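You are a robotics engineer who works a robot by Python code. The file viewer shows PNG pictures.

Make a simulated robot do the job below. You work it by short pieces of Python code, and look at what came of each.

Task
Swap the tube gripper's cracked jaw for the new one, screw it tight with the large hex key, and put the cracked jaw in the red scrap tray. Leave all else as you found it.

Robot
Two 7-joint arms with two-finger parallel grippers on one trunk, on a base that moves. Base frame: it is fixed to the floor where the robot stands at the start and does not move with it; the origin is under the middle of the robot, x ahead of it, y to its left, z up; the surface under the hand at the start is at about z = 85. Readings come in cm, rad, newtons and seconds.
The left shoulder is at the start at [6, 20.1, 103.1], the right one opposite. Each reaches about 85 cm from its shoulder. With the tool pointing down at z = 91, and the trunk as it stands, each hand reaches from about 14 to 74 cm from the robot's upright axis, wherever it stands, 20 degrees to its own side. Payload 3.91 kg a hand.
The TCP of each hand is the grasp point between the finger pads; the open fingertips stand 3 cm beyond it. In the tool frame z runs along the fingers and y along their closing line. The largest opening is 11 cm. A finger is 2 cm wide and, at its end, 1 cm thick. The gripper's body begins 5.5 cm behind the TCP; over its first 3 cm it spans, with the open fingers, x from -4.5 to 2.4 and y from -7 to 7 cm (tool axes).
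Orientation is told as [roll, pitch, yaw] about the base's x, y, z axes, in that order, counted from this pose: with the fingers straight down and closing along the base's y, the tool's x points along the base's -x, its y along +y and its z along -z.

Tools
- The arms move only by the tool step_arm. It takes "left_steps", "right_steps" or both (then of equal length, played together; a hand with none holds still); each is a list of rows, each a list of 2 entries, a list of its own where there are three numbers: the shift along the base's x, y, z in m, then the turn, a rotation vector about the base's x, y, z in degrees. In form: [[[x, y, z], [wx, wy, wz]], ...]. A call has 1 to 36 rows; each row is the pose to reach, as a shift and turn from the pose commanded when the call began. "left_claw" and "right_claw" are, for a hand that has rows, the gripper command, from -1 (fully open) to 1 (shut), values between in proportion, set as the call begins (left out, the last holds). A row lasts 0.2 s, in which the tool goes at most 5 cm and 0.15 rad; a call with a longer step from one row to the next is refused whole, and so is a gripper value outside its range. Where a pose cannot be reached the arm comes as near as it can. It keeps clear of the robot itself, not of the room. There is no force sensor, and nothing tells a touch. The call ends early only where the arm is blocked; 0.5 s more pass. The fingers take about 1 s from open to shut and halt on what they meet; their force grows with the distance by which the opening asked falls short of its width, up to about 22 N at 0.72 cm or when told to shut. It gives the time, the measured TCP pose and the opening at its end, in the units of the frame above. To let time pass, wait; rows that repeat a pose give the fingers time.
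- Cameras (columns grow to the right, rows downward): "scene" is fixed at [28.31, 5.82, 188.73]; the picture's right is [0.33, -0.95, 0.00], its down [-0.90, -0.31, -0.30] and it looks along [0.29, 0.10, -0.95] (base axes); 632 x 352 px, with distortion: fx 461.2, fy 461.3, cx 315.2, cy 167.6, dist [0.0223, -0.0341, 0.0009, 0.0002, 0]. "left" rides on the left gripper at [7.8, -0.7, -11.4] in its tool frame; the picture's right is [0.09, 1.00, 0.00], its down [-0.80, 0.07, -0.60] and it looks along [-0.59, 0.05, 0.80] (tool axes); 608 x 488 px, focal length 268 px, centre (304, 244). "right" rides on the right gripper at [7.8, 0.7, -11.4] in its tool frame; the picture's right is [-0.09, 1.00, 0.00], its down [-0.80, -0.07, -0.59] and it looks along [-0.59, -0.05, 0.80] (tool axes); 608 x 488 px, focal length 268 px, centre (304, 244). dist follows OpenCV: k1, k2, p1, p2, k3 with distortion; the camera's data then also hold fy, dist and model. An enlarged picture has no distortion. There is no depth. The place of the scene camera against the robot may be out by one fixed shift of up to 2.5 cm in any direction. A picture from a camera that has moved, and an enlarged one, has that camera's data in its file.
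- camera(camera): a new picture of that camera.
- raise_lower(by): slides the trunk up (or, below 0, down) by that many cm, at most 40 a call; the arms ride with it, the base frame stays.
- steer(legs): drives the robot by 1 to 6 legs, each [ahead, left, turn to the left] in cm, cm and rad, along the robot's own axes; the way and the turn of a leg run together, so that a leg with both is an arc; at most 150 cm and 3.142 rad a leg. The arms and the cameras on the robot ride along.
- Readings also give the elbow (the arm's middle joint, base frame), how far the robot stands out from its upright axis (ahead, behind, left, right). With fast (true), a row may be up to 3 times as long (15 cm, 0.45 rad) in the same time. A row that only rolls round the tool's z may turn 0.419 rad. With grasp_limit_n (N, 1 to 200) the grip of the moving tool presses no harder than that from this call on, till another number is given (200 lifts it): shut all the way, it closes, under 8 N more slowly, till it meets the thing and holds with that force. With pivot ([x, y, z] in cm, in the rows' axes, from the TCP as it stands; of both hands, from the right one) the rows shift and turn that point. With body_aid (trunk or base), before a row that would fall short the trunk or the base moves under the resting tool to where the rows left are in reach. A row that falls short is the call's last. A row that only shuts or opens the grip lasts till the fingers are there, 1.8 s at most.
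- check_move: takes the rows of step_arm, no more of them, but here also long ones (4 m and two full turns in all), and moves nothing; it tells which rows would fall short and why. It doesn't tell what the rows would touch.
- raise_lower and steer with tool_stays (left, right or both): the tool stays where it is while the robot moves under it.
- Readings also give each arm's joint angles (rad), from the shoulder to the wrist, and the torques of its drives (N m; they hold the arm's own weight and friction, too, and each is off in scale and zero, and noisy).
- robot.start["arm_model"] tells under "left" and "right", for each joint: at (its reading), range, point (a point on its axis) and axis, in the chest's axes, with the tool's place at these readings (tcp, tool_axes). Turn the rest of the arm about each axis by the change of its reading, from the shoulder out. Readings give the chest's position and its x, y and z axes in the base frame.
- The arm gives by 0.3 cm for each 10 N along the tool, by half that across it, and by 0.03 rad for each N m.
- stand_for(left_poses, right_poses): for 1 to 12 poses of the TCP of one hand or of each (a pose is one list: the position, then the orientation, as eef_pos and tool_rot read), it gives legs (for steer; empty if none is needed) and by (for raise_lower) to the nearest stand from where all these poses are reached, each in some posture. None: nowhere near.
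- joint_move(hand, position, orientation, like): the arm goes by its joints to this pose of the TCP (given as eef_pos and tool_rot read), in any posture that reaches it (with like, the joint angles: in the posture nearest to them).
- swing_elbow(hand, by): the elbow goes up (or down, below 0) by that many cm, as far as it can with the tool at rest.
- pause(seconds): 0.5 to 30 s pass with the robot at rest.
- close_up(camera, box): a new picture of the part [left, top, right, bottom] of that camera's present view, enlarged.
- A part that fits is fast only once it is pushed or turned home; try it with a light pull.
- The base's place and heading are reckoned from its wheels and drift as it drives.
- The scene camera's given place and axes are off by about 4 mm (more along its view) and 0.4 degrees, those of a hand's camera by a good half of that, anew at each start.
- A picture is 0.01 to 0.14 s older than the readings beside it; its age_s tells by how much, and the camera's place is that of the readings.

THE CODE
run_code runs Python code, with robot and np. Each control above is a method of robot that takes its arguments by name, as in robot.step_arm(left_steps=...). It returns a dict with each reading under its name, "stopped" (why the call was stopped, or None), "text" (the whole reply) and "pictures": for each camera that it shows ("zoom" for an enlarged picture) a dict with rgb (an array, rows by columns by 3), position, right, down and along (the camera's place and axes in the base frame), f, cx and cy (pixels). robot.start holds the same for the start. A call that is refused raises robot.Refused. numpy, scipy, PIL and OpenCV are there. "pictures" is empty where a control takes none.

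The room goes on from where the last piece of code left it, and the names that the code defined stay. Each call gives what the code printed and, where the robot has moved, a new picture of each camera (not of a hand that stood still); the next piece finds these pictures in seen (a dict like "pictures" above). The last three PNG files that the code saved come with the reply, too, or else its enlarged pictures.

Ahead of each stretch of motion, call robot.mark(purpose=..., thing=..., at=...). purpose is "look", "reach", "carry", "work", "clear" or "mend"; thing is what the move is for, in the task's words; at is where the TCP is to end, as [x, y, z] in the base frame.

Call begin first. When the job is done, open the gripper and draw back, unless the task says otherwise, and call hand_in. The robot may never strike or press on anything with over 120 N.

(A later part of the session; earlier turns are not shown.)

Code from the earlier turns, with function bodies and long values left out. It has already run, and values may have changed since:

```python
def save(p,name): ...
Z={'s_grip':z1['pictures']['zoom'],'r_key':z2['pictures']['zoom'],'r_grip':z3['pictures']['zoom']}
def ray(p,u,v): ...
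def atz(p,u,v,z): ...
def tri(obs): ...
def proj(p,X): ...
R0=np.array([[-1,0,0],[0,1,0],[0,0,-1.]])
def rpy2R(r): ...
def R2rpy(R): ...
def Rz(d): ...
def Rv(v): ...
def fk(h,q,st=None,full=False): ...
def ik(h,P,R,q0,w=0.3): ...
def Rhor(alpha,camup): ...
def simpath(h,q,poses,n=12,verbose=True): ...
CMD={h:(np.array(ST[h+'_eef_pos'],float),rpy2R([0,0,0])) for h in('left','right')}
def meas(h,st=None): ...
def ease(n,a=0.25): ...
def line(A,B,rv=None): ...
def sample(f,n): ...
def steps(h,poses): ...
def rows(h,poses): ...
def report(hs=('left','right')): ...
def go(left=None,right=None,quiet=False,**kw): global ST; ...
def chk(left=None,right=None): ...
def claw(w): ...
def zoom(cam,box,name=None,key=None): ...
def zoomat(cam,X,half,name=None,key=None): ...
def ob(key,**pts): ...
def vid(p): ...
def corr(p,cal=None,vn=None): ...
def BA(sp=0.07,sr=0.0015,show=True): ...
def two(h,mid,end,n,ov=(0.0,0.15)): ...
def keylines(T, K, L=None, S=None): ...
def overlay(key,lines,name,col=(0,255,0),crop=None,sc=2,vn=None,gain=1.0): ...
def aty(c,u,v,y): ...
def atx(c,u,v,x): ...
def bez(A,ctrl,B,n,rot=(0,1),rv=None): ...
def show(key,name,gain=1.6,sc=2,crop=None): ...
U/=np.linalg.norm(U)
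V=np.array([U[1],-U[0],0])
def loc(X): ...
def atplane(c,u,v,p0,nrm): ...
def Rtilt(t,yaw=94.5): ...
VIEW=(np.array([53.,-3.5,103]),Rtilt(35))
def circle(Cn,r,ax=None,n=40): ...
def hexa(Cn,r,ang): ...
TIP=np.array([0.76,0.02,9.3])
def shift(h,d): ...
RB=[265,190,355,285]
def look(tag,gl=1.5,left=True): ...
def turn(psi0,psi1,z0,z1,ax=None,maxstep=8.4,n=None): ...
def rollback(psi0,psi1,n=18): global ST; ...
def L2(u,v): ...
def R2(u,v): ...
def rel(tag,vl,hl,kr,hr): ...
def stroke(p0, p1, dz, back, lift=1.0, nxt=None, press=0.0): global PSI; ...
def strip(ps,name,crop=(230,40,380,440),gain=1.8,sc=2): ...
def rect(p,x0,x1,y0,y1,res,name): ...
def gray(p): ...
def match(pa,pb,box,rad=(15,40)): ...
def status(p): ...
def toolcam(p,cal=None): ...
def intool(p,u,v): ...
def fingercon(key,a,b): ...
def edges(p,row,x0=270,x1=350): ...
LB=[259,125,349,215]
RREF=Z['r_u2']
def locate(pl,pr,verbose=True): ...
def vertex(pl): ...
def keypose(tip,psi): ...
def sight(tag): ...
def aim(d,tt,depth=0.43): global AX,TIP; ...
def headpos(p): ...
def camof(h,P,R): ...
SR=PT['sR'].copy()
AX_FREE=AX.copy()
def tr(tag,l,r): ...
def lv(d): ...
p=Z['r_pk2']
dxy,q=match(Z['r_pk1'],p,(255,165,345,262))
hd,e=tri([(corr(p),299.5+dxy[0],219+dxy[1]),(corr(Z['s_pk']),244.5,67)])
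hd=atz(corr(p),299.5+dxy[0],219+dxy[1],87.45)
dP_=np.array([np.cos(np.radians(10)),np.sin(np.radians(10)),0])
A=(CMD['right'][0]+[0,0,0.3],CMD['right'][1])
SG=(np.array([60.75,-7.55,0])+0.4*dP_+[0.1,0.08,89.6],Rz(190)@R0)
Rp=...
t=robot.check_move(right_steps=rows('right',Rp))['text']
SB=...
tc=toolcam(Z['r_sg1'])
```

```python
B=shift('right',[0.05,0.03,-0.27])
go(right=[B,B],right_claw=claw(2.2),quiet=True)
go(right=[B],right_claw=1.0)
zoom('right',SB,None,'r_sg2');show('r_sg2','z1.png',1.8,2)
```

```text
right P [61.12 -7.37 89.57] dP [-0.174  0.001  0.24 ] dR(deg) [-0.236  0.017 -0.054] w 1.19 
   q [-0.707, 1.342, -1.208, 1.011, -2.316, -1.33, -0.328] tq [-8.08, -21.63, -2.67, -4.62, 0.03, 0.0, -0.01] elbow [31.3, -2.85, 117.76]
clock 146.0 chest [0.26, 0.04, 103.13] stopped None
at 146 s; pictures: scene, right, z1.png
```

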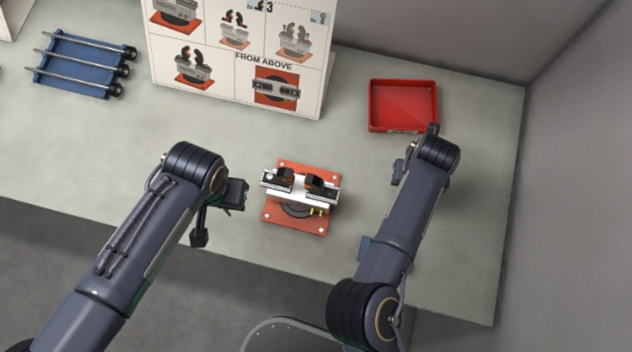

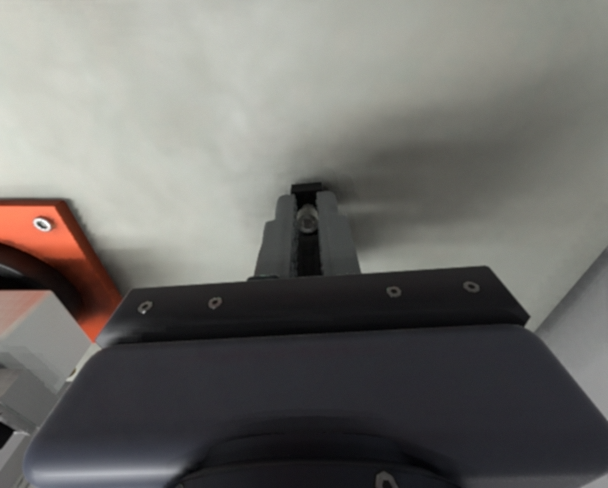

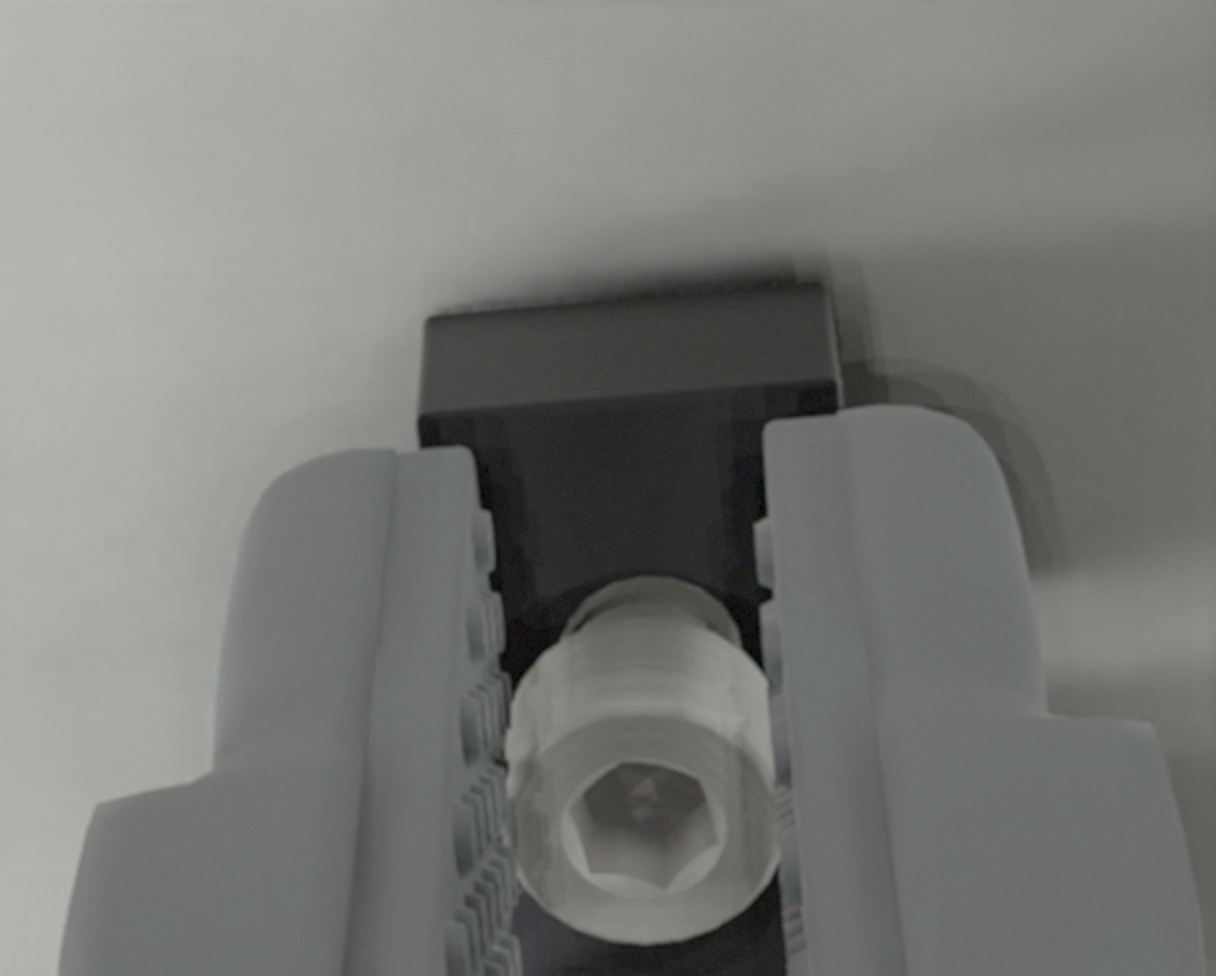

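```python
A=CMD['right'];up=[(A[0]+[0,0,z],A[1]) for z in(0.3,0.9,1.7,2.7)]
SH=(np.array([52.12,9.0,101.15])-0.36*U+[0.06,0.02,0],Rz(94.5)@R0)
Rp=up+bez(up[-1],[up[-1][0]+[0.3,0.5,9],[57,0,105],[52.4,7,104.5]],SH,21,rot=(0.12,.85))
print(np.array([P+R@[-.36,0,4.5] for P,R in Rp]));t=robot.check_move(right_steps=rows('right',Rp))['text'];print(steps('right',Rp),t)
if 'every row' in t and steps('right',Rp)[1]<0.15:
    robot.mark(purpose='carry',thing='screw',at=list(SH[0]))
    go(right=Rp)
    zoom('right',SB,None,'r_si1');zoom('left',[40,195,110,255],None,'l_si1')
    show('r_si1','z1.png',1.8,2);show('l_si1','z2.png',2.0,2)
```

```text
[[60.939 -7.433 85.13 ]
 [60.939 -7.433 85.73 ]
 [60.939 -7.433 86.53 ]
 [60.939 -7.433 87.53 ]
 [60.951 -7.397 88.036]
 [60.942 -7.296 88.904]
 [60.87  -7.073 90.086]
 [60.678 -6.651 91.51 ]
 [60.304 -5.915 93.075]
 [59.81  -5.011 94.446]
 [59.217 -3.97  95.628]
 [58.549 -2.819 96.624]
 [57.827 -1.589 97.439]
 [57.073 -0.308 98.077]
 [56.308  0.996 98.543]
 [55.553  2.296 98.842]
 [54.83   3.563 98.979]
 [54.159  4.769 98.96 ]
 [53.561  5.889 98.791]
 [53.056  6.894 98.479]
 [52.642  7.757 98.029]
 [52.382  8.342 97.565]
 [52.25   8.709 97.152]
 [52.196  8.919 96.837]
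 [52.18   9.02  96.65 ]]
(np.float64(1.75), 0.132) every row is in reach
right P [ 52.26   8.57 101.22] dP [ 0.052 -0.091  0.07 ] dR(deg) [-0.08   0.281  0.152] w 1.18 
   q [-1.098, 1.368, -1.475, 0.981, -2.142, -1.648, 1.597] tq [-6.02, -20.96, -3.05, -3.89, 0.06, 0.07, 0.01] elbow [21.14, 5.27, 119.79]
clock 151.3 chest [0.23, 0.09, 103.13] stopped None
at 151 s; pictures: scene, right, z1.png, z2.png
```

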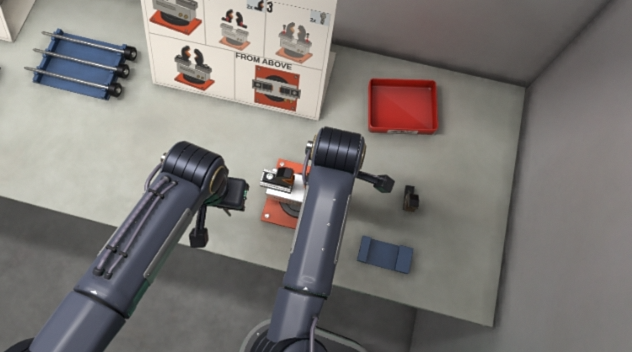

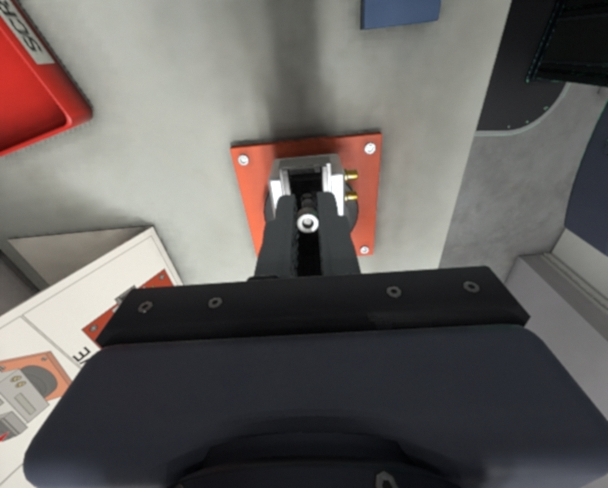

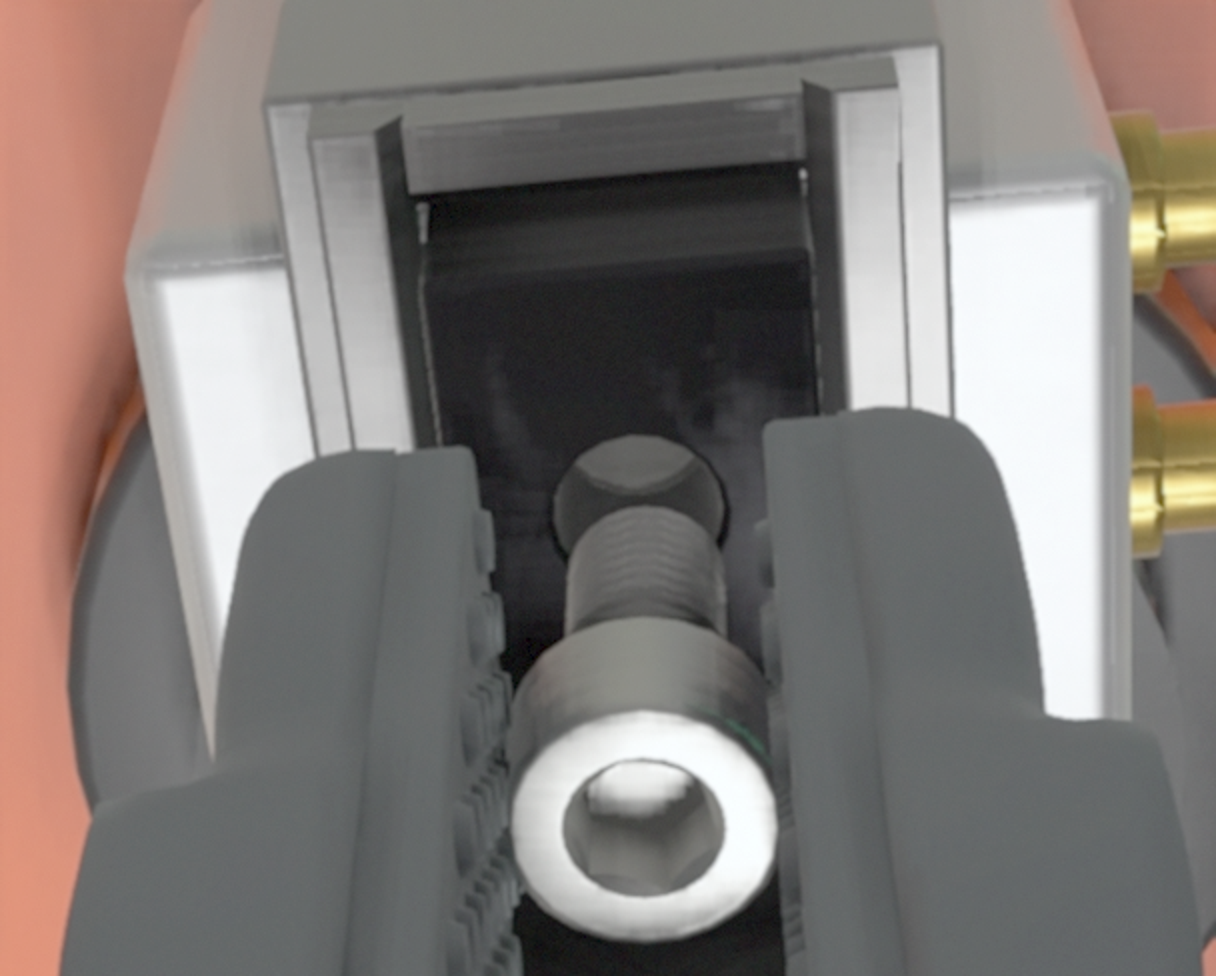

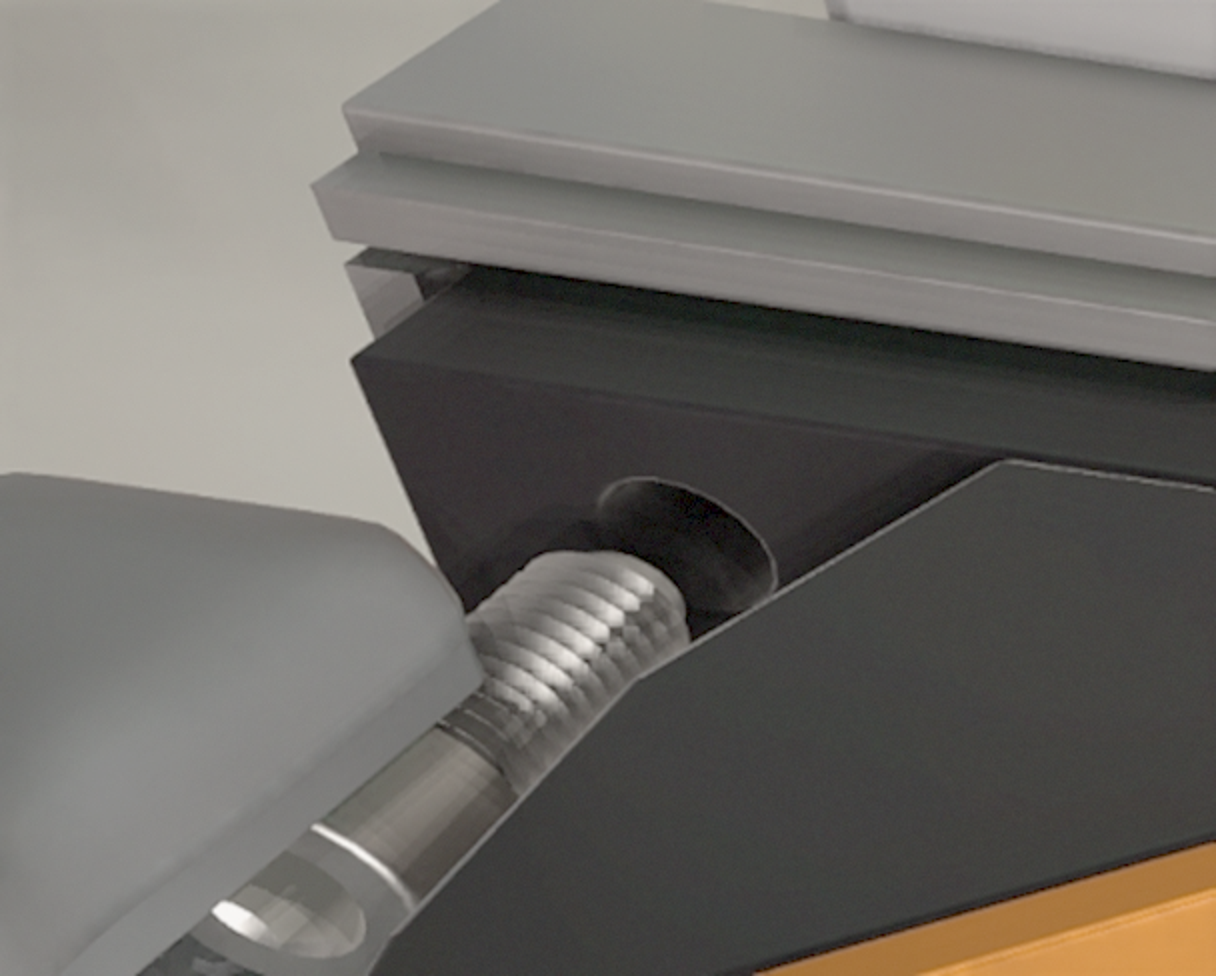

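```python
ho=tr('si1',(687,545),(639,513));tp=tr('si1',(610,610),(644,576));hd=tr('si1',(288,920),(644,826));print(ho,tp,hd)
print('tip-hole',lv(tp[0]-ho[0]),'head-tip',lv(hd[0]-tp[0]))
ax_=(hd[0]-tp[0])/np.linalg.norm(hd[0]-tp[0])
for k,nm in(('l_si1','z1.png'),('r_si1','z2.png')):
    e_=ho[0]-tri([(corr(Z[k]),*( (343.5,272.5) if k[0]=='l' else (319.5,256.5))),(dict(position=ho[0]+[0,0,50],right=np.array([1,0,0]),down=np.array([0,-1,0]),along=np.array([0,0,-1]),f=1,cx=0,cy=0),0,0)])[0]
    overlay(k,[circle(ho[0],.45),circle(tp[0],.39),circle(hd[0],.37),[ho[0],ho[0]+[0,0,3]],[tp[0],hd[0]]],nm,gain=2.0)
```

```text
(array([52.074,  9.008, 96.307]), [0.021, 0.021]) (array([52.055,  9.033, 96.957]), [0.023, 0.023]) (array([52.144,  9.053, 99.408]), [0.05, 0.05])
tip-hole [-0.017  0.026  0.65 ] head-tip [0.09  0.013 2.451]
at 151 s; pictures: z1.png, z2.png
```

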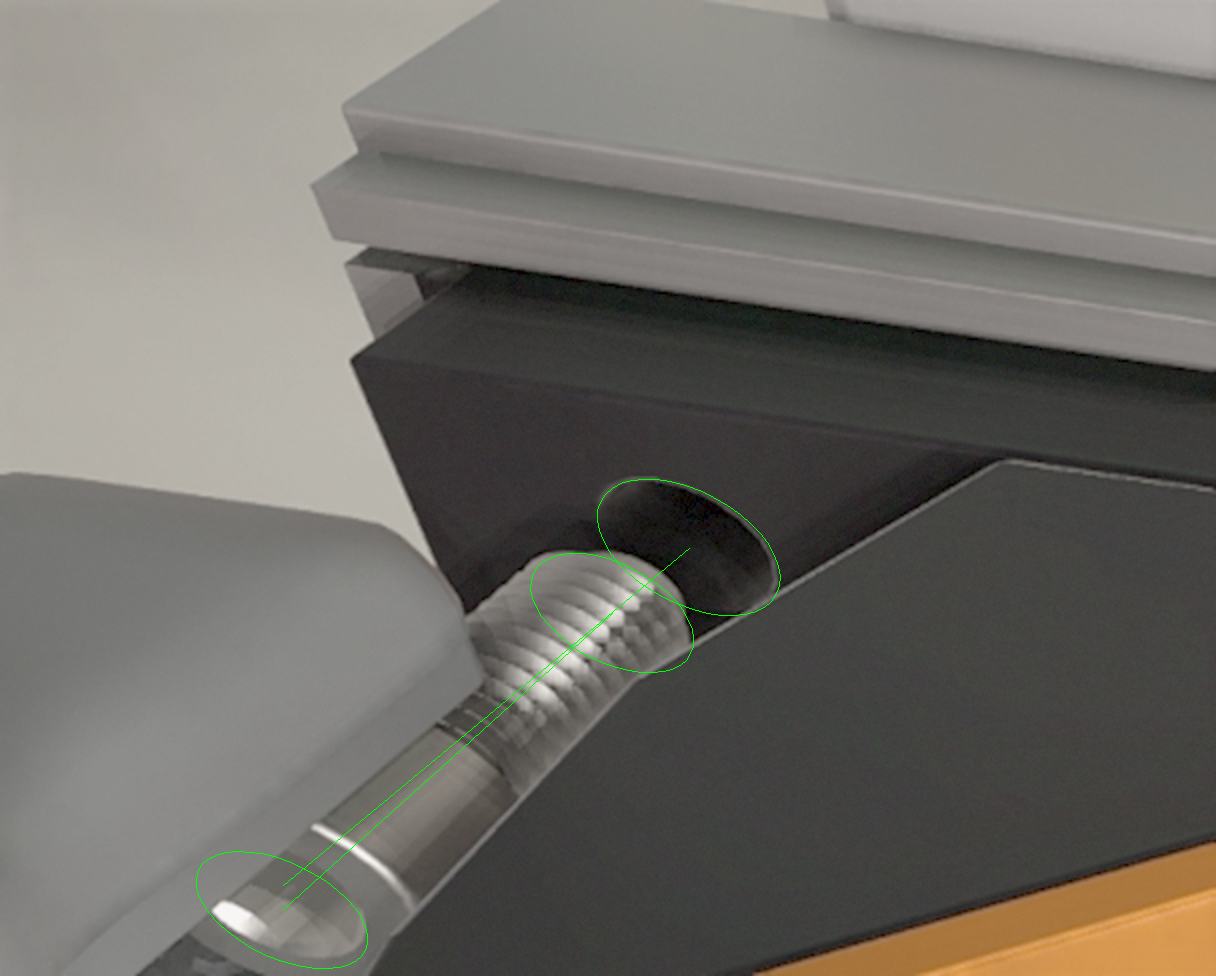

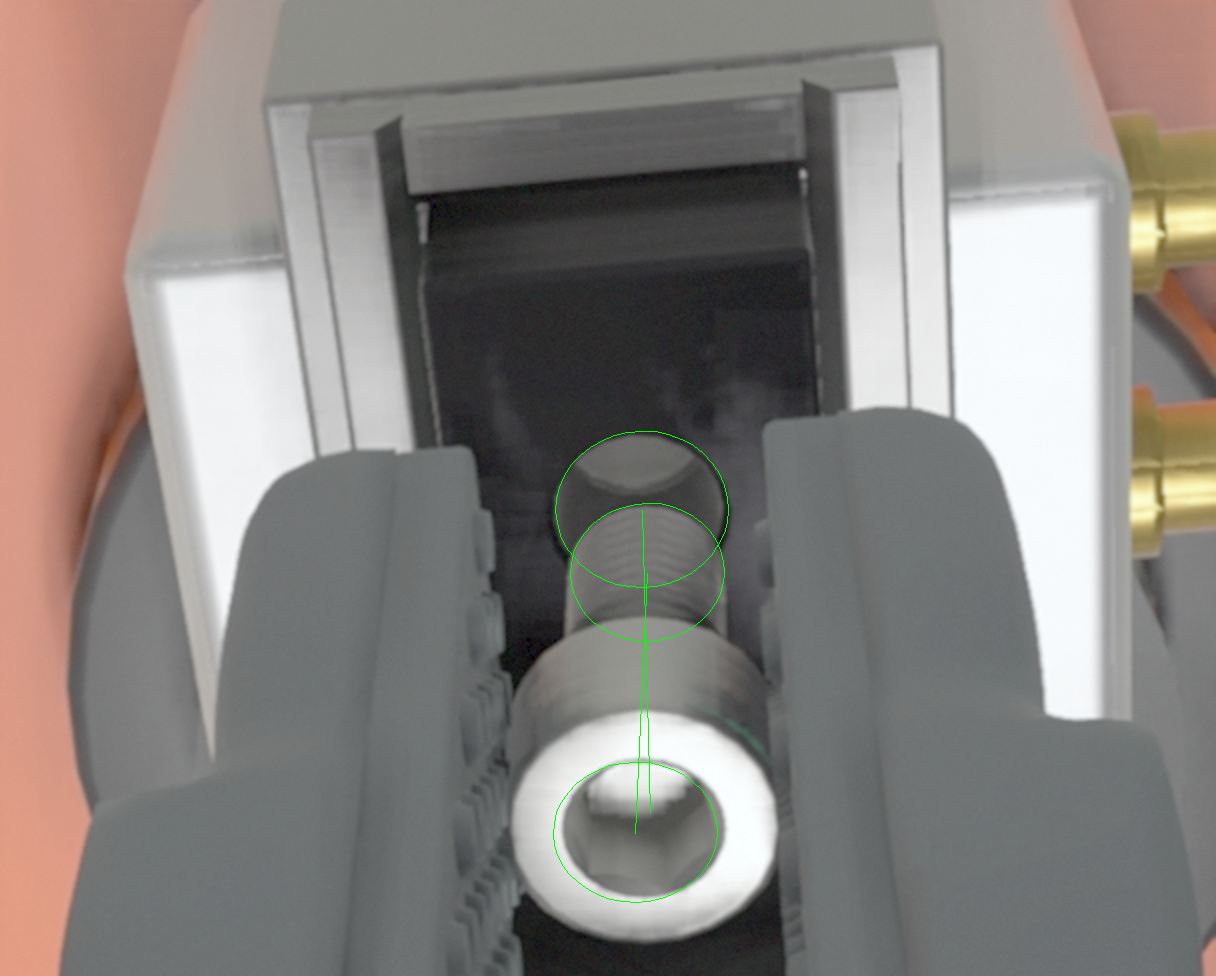

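```python
A=CMD['right'];dd=-0.025*U
Rp=[(A[0]+dd*a+[-0.01*b,0,z],A[1]) for a,b,z in((.6,0,-.2),(1,0,-.45),(1,0,-.7),(1,1,-.95),(1,1,-1.2),(1,2,-1.45),(1,2,-1.62),(1,2,-1.72))]
robot.mark(purpose='carry',thing='screw',at=list(Rp[-1][0]))
go(right=Rp)
zoom('right',SB,None,'r_si2');zoom('left',[40,195,110,255],None,'l_si2')
show('r_si2','z1.png',1.8,1);show('l_si2','z2.png',2.0,1)
```

```text
right P [52.23  8.54 99.5 ] dP [ 0.04  -0.096  0.07 ] dR(deg) [-0.009  0.114 -0.019] w 1.19 
   q [-1.107, 1.389, -1.464, 1.023, -2.129, -1.606, 1.578] tq [-6.72, -21.57, -3.33, -3.1, -0.2, -0.58, -0.07] elbow [20.77, 5.46, 118.91]
clock 153.3 chest [0.3, 0.22, 103.03] stopped None
at 153 s; pictures: scene, right, z1.png, z2.png
```

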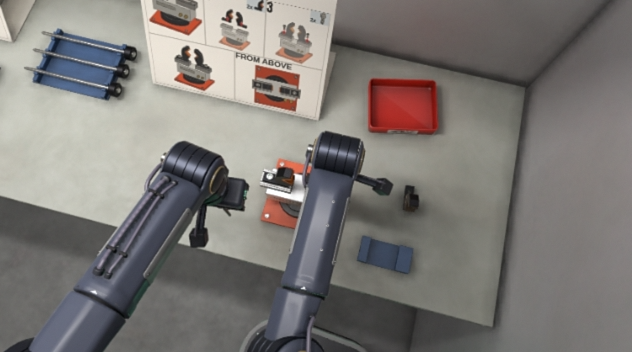

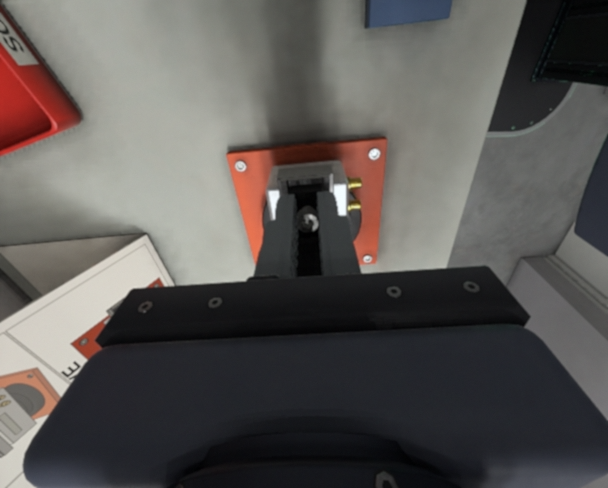

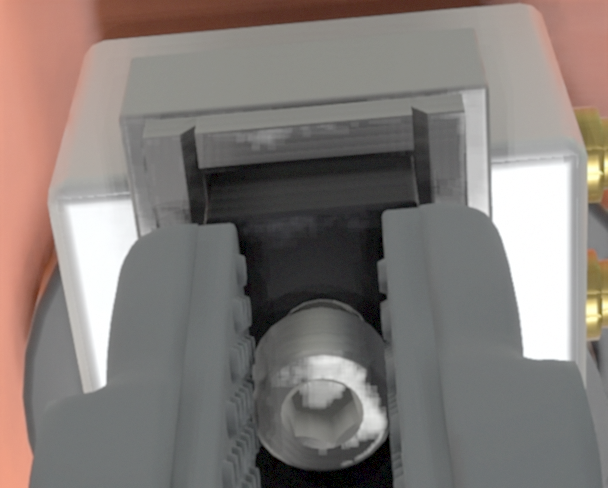

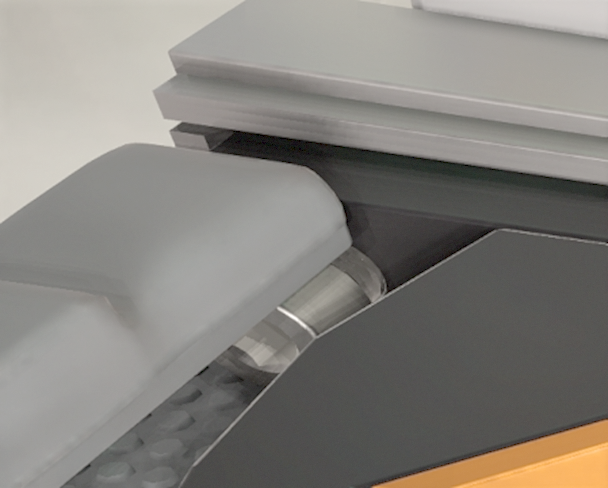

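```python
robot.mark(purpose='clear',thing='screw',at=list(VIEW[0]))
go(right=[CMD['right']],right_claw=claw(4.5))
zoom('right',[285,195,333,243],None,'r_si3');zoom('left',[40,195,110,255],None,'l_si3')
show('r_si3','z1.png',1.8,2);show('l_si3','z2.png',2.0,2)
```

```text
right P [52.04  8.48 99.61] dP [-0.15  -0.156  0.18 ] dR(deg) [-0.123  0.105 -0.019] w 4.51 
   q [-1.108, 1.389, -1.464, 1.023, -2.129, -1.607, 1.58] tq [-6.01, -20.5, -3.15, -4.08, 0.0, -0.11, 0.04] elbow [20.77, 5.85, 118.92]
clock 154.3 chest [0.27, 0.21, 103.03] stopped None
at 154 s; pictures: scene, right, z1.png, z2.png
```

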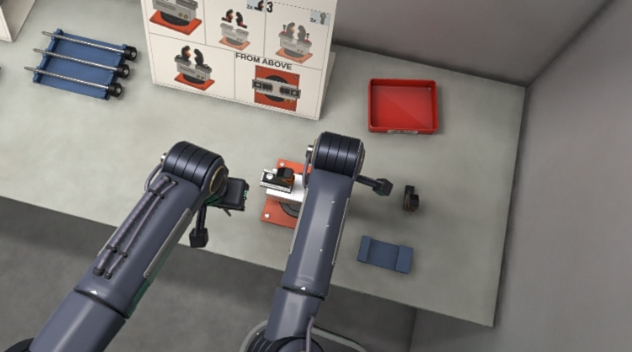

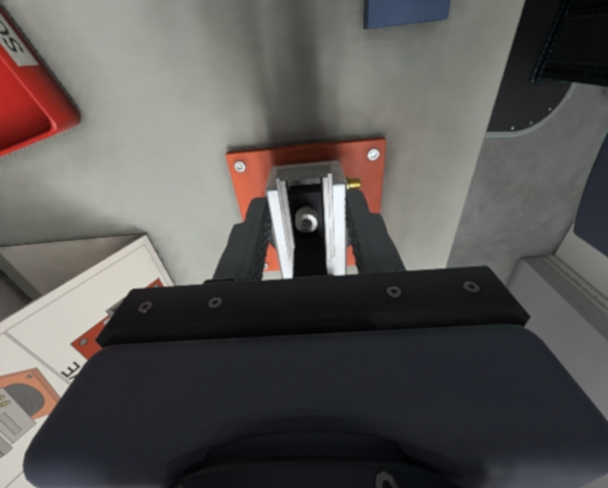

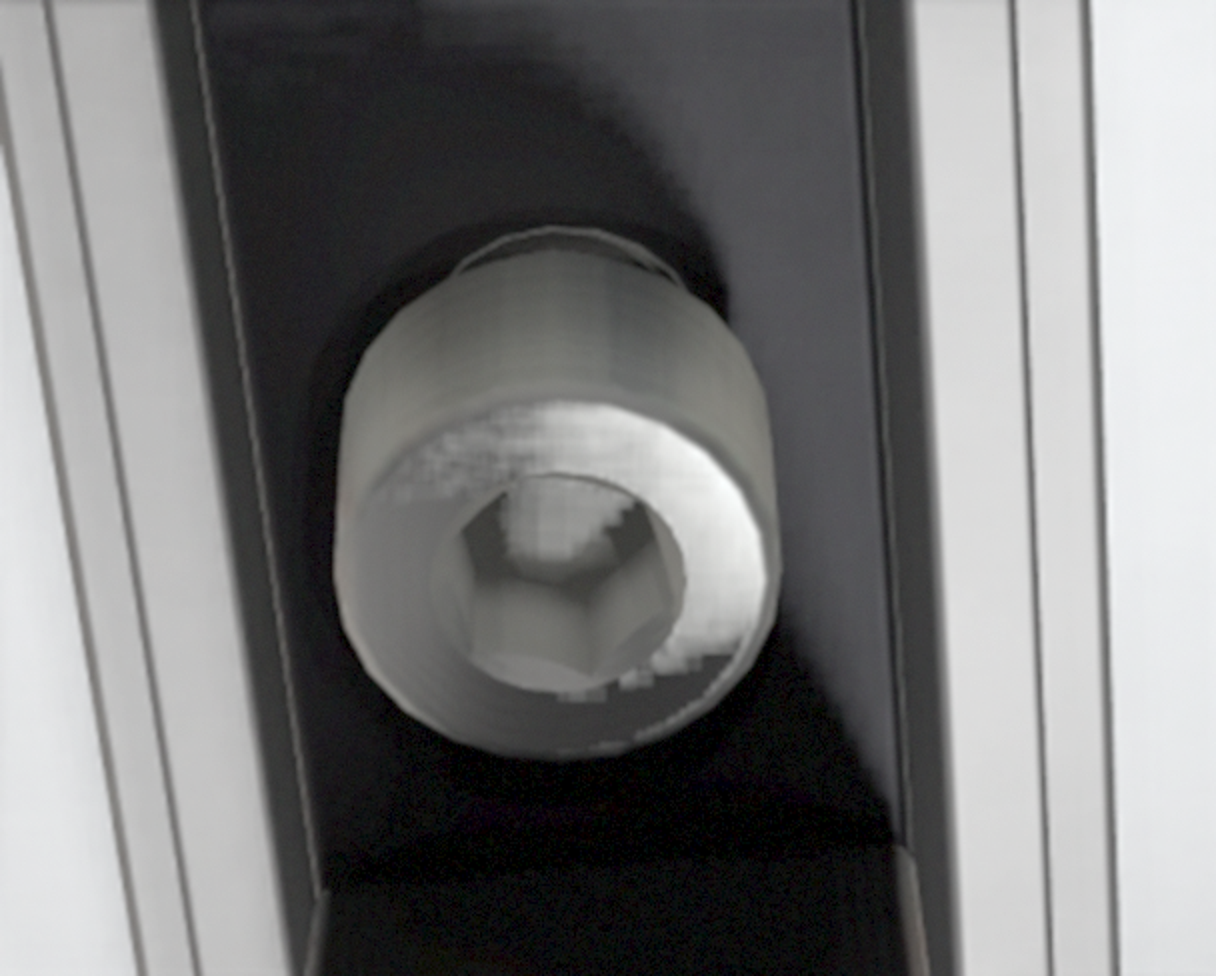

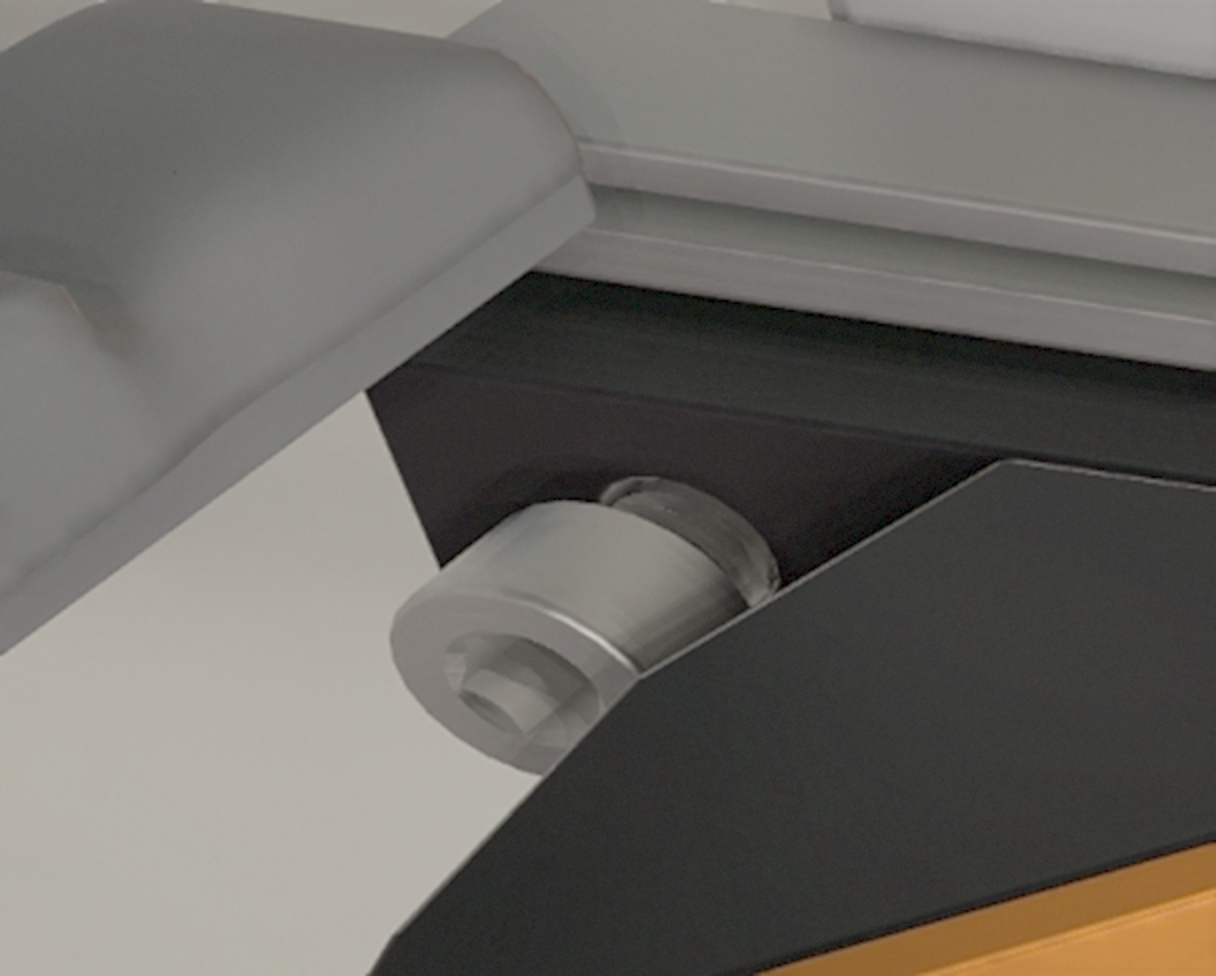

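```python
hd=tr('si3',(522,683),(558,583));print(hd,lv(hd[0]-ho[0]))
c=corr(Z['r_si3']);z=hd[0][2];c0=atz(c,279,291.5,z)
angs=[np.degrees(np.arctan2(*(atz(c,u/2,v/2,z)-c0)[[1,0]]))%60 for u,v in[(592,680),(470,655),(680,605),(640,497)]];print(angs)
```

```text
(array([52.   ,  9.085, 97.721]), [0.037, 0.037]) [-0.068  0.083  1.413]
[np.float64(46.15937051500853), np.float64(43.330998899219864), np.float64(47.31530161943252), np.float64(50.438897051499566)]
at 154 s; pictures: none, as the robot has not moved
```

```python
A=CMD['right']
Rp=bez(A,[A[0]+[0.2,-2,2.5],[52.8,1,103]],VIEW,13,rot=(0.2,1))
AX=AX_FREE.copy();AX[:2]=[52.33,9.05]
B=keypose(AX+[0,0,1.05],106)
Lp=bez(CMD['left'],[[41,13,110],B[0]+[-6,-1,3],B[0]+[0,0,2.5]],B,22,rot=(0.1,.9))
Lp=[CMD['left']]*3+Lp;Rp=Rp+[VIEW]*(len(Lp)-len(Rp))
print(np.array([P+R@TIP for P,R in Lp])[8:]);t=robot.check_move(left_steps=rows('left',Lp),right_steps=rows('right',Rp))['text'];print(steps('left',Lp),steps('right',Rp),t)
if 'every row' in t and steps('left',Lp)[1]<0.15:
    robot.mark(purpose='reach',thing='screw of the new jaw, with the large hex key',at=list(B[0]))
    go(Lp,Rp);PSI=106
    look('v1');print(headpos(Z['r_v1']))
```

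```text
[[ 42.002  16.878  98.985]
 [ 42.617  15.131  99.491]
 [ 43.354  13.651  99.891]
 [ 44.189  12.42  100.193]
 [ 45.097  11.416 100.403]
 [ 46.053  10.62  100.528]
 [ 47.032  10.009 100.573]
 [ 48.007   9.563 100.542]
 [ 48.953   9.259 100.439]
 [ 49.843   9.075 100.266]
 [ 50.648   8.986 100.025]
 [ 51.343   8.971  99.716]
 [ 51.882   9.002  99.353]
 [ 52.162   9.029  99.01 ]
 [ 52.283   9.043  98.717]
 [ 52.324   9.049  98.497]
 [ 52.33    9.05   98.366]]
(np.float64(2.31), 0.116) (np.float64(1.35), 0.072) every row is in reach
left P [ 51.94   9.79 107.7 ] dP [-0.15   0.007  0.019] dR(deg) [ 0.023 -0.172  0.109] w 0.55 
   q [-0.768, 0.688, -0.675, 1.216, 0.049, 1.433, 2.042] tq [-5.89, -11.11, -0.03, -5.25, -0.05, -0.1, -0.03] elbow [21.38, 15.21, 132.91]
right P [ 52.84  -3.46 103.13] dP [-0.16  0.04  0.13] dR(deg) [-0.053  0.043  0.128] w 4.51 
   q [-0.873, 1.058, -1.356, 1.354, -1.899, -1.641, 1.094] tq [-6.54, -16.23, -2.35, -4.93, 0.57, -0.3, -0.04] elbow [24.98, -4.62, 126.44]
clock 160.4 chest [0.28, -0.01, 103.0] stopped None
[0.668 0.485 0.914]
at 160 s; pictures: scene, right, left, z1.png, z2.png
```

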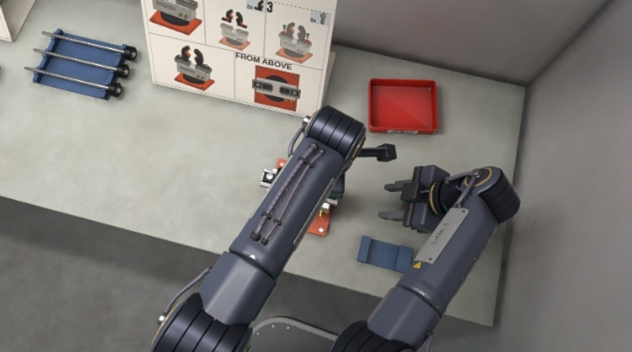

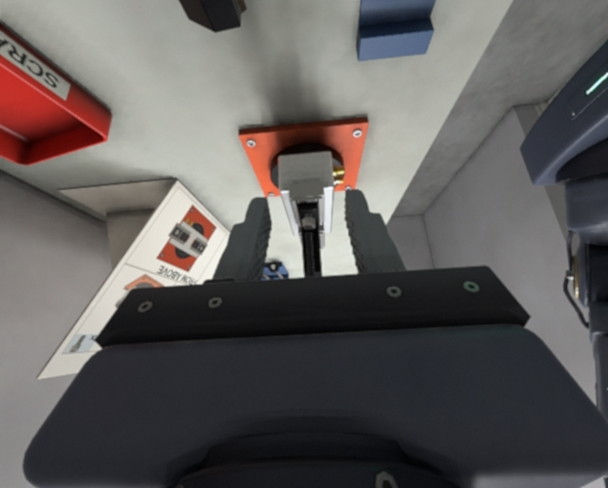

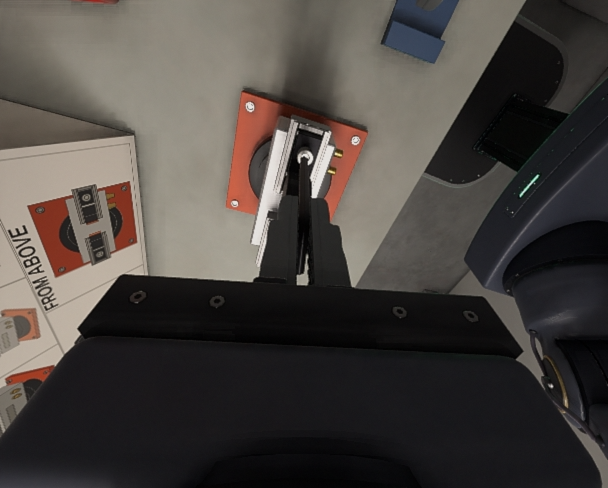

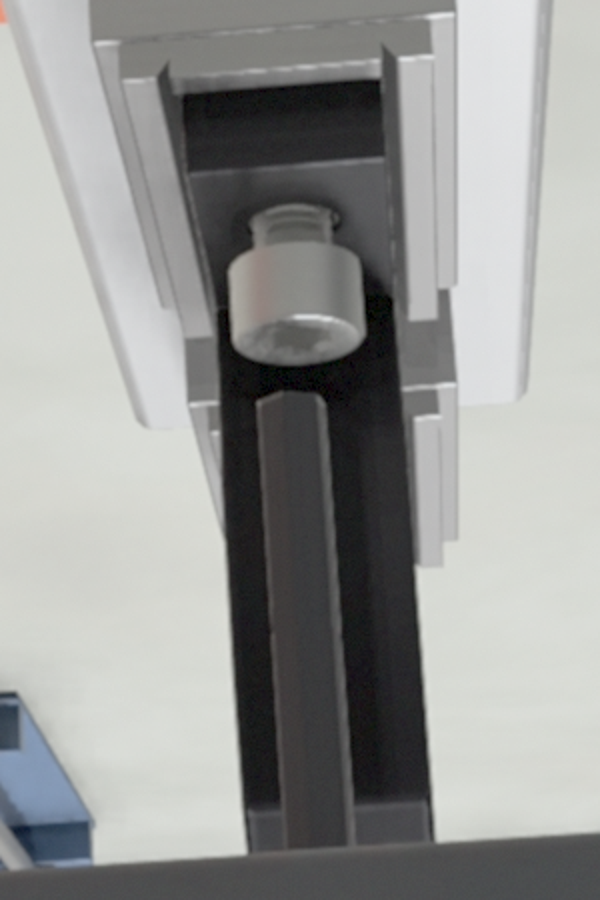

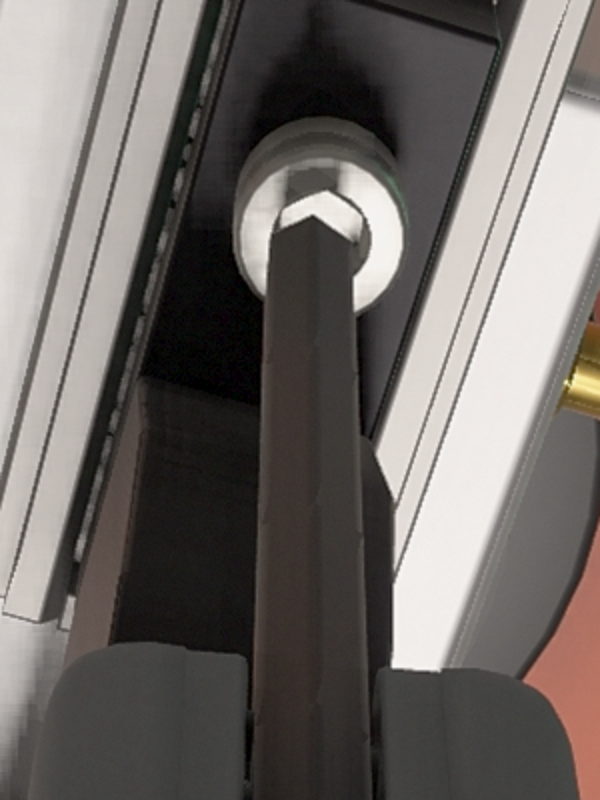

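```python
LREF2=Z['l_v1']
def sight2(tag,dbg=False):
    pl=zoom('left',LB,None,'l_'+tag);pr=zoom('right',RB,None,'r_'+tag)
    hl,q1=match(LREF2,pl,(262,113,360,160),(20,30));vl=vertex(pl)
    hr,q3=match(RREF,pr,(262,150,340,192),(15,60));kr,q4=match(RREF,pr,(278,194,330,225),(15,70));f,_=match(RREF,pr,(190,25,390,75),(15,15))
    cl,cr=corr(pl),corr(pr);P,R=meas('left')
    h,_=tri([(cl,*(hl+L2(321,237))),(cr,*(hr+R2(302,310)))]);k,_=tri([(dict(cl,position=cl['position']-0.3464*R[:,0]),*vl),(cr,*(kr+R2(306,371)))])
    tt=atz(toolcam(pl),*vl,9.3)-[.3464,0,0];rise=0.2+(hr-f)[1]*0.0218
    print(tag,'tip-head',k-h,'tip in tool',tt,'rise',round(rise,3),'hx',round((hr-f)[0],1),np.round([q1,q3,q4],2),(vl-(150,60))*2)
    if dbg:
        overlay(pl,[circle(h,.62),circle(h,.37),hexa(k,.3464,PSI),hexa(h-[0,0,.44],.36,PSI)],'z1.png',gain=1.3,crop=(245,110,375,240),sc=6)
        overlay(pr,[circle(h,.62),hexa(k,.3464,PSI)],'z2.png',gain=1.8,crop=(245,110,375,240),sc=6)
    return k-h,tt,rise
d,tt,rise=sight2('v1b',True)
```

```text
v1b tip-head [0.108 0.007 0.668] tip in tool [ 0.981 -0.038  9.3  ] rise 0.493 hx 0.7 [1.   0.96 0.98] [311. 217.]
at 160 s; pictures: z1.png, z2.png
```

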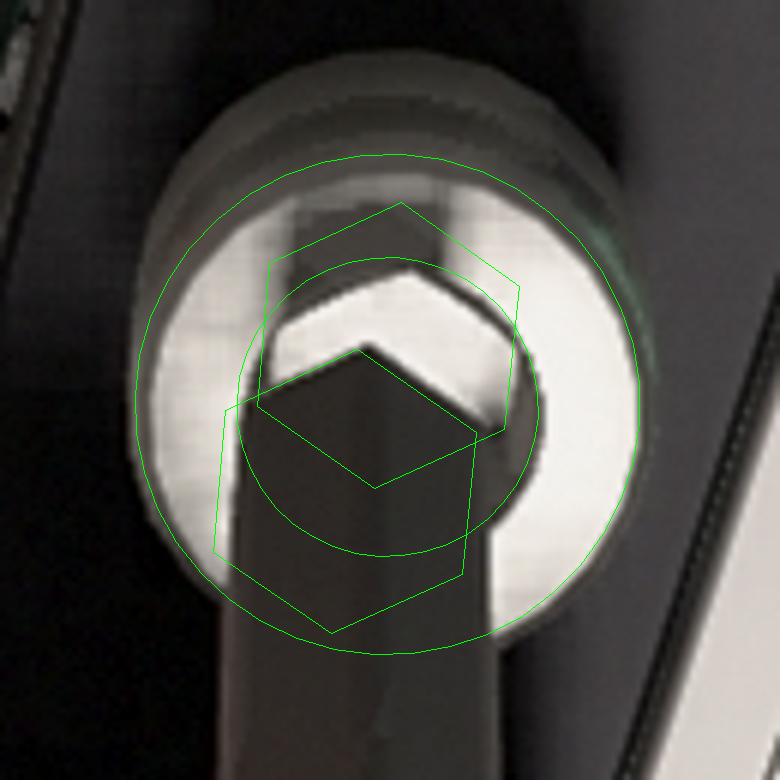

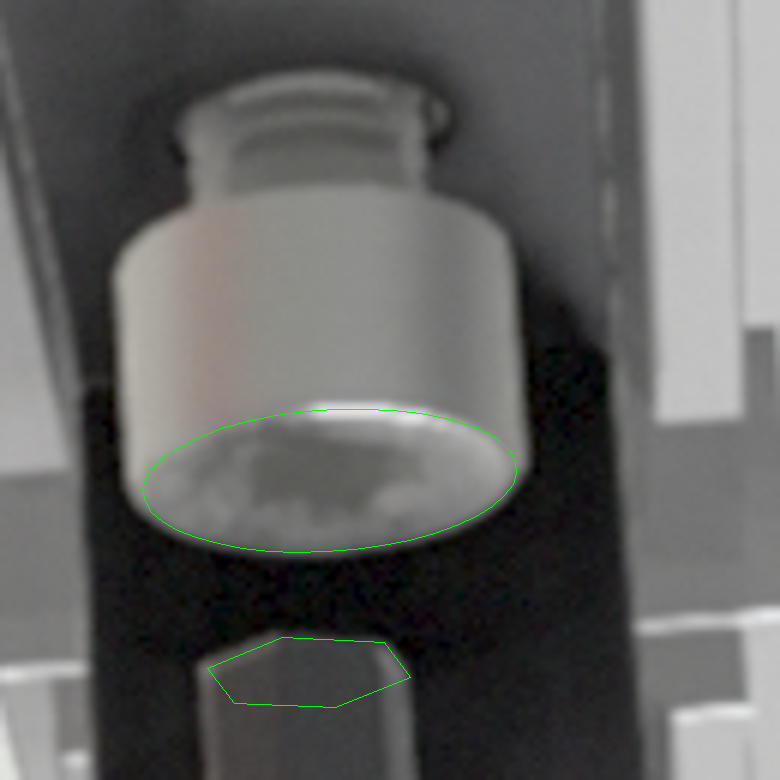

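```python
HLREF=L2(321,239)
import inspect
def sight2(tag,dbg=False):
    pl=zoom('left',LB,None,'l_'+tag);pr=zoom('right',RB,None,'r_'+tag)
    hl,q1=match(LREF2,pl,(262,113,360,160),(20,30));vl=vertex(pl)
    hr,q3=match(RREF,pr,(262,150,340,192),(15,60));kr,q4=match(RREF,pr,(278,194,330,225),(15,70));f,_=match(RREF,pr,(190,25,390,75),(15,15))
    cl,cr=corr(pl),corr(pr);P,R=meas('left')
    h,_=tri([(cl,*(hl+HLREF)),(cr,*(hr+R2(302,310)))]);k,_=tri([(dict(cl,position=cl['position']-0.3464*R[:,0]),*vl),(cr,*(kr+R2(306,371)))])
    tt=atz(toolcam(pl),*vl,9.3)-[.3464,0,0];rise=0.2+(hr-f)[1]*0.0218
    print(tag,'tip-head',k-h,'tip in tool',tt,'rise',round(rise,3),'hx',round((hr-f)[0],1),np.round([q1,q3,q4],2),(vl-(150,60))*2)
    if dbg:
        overlay(pl,[circle(h,.62),circle(h,.37),hexa(k,.3464,PSI),hexa(h-[0,0,.44],.36,PSI)],'z2.png',gain=1.3,crop=(245,110,375,240),sc=5)
    return k-h,tt,rise
d,tt,rise=sight2('v1b');aim(d,tt,depth=0.5)
robot.mark(purpose='work',thing='screw of the new jaw',at=list(keypose(AX,-199)[0]))
pin,pend=stroke(106,-199,-0.104,-194.5,lift=1.1)
d,tt,rise=sight2('v2',True);print(headpos(pin),headpos(pend));strip([Z['r_v1b'],pin,pend,Z['r_v2']],'z1.png')
```

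```text
v1b tip-head [ 0.111 -0.009  0.674] tip in tool [ 0.981 -0.038  9.3  ] rise 0.493 hx 0.7 [1.   0.96 0.98] [311. 217.]
   AX [52.236  9.034 97.191]
in: dz 0.09 tq [-5.44, -10.35, 0.4, -5.69, 0.08, -0.06, -0.04] | end: tq [-5.73, -13.85, 4.0, -4.46, 0.09, 0.17, -0.08] w 0.55 yaw err -0.23
v2 tip-head [-0.006 -0.033  0.667] tip in tool [ 1.014 -0.069  9.3  ] rise 0.388 hx 0.4 [0.82 0.98 0.97] [307. 212.]
[0.742 0.493 0.94 ] [0.425 0.387 0.951]
at 174 s; pictures: scene, z2.png, z1.png
```

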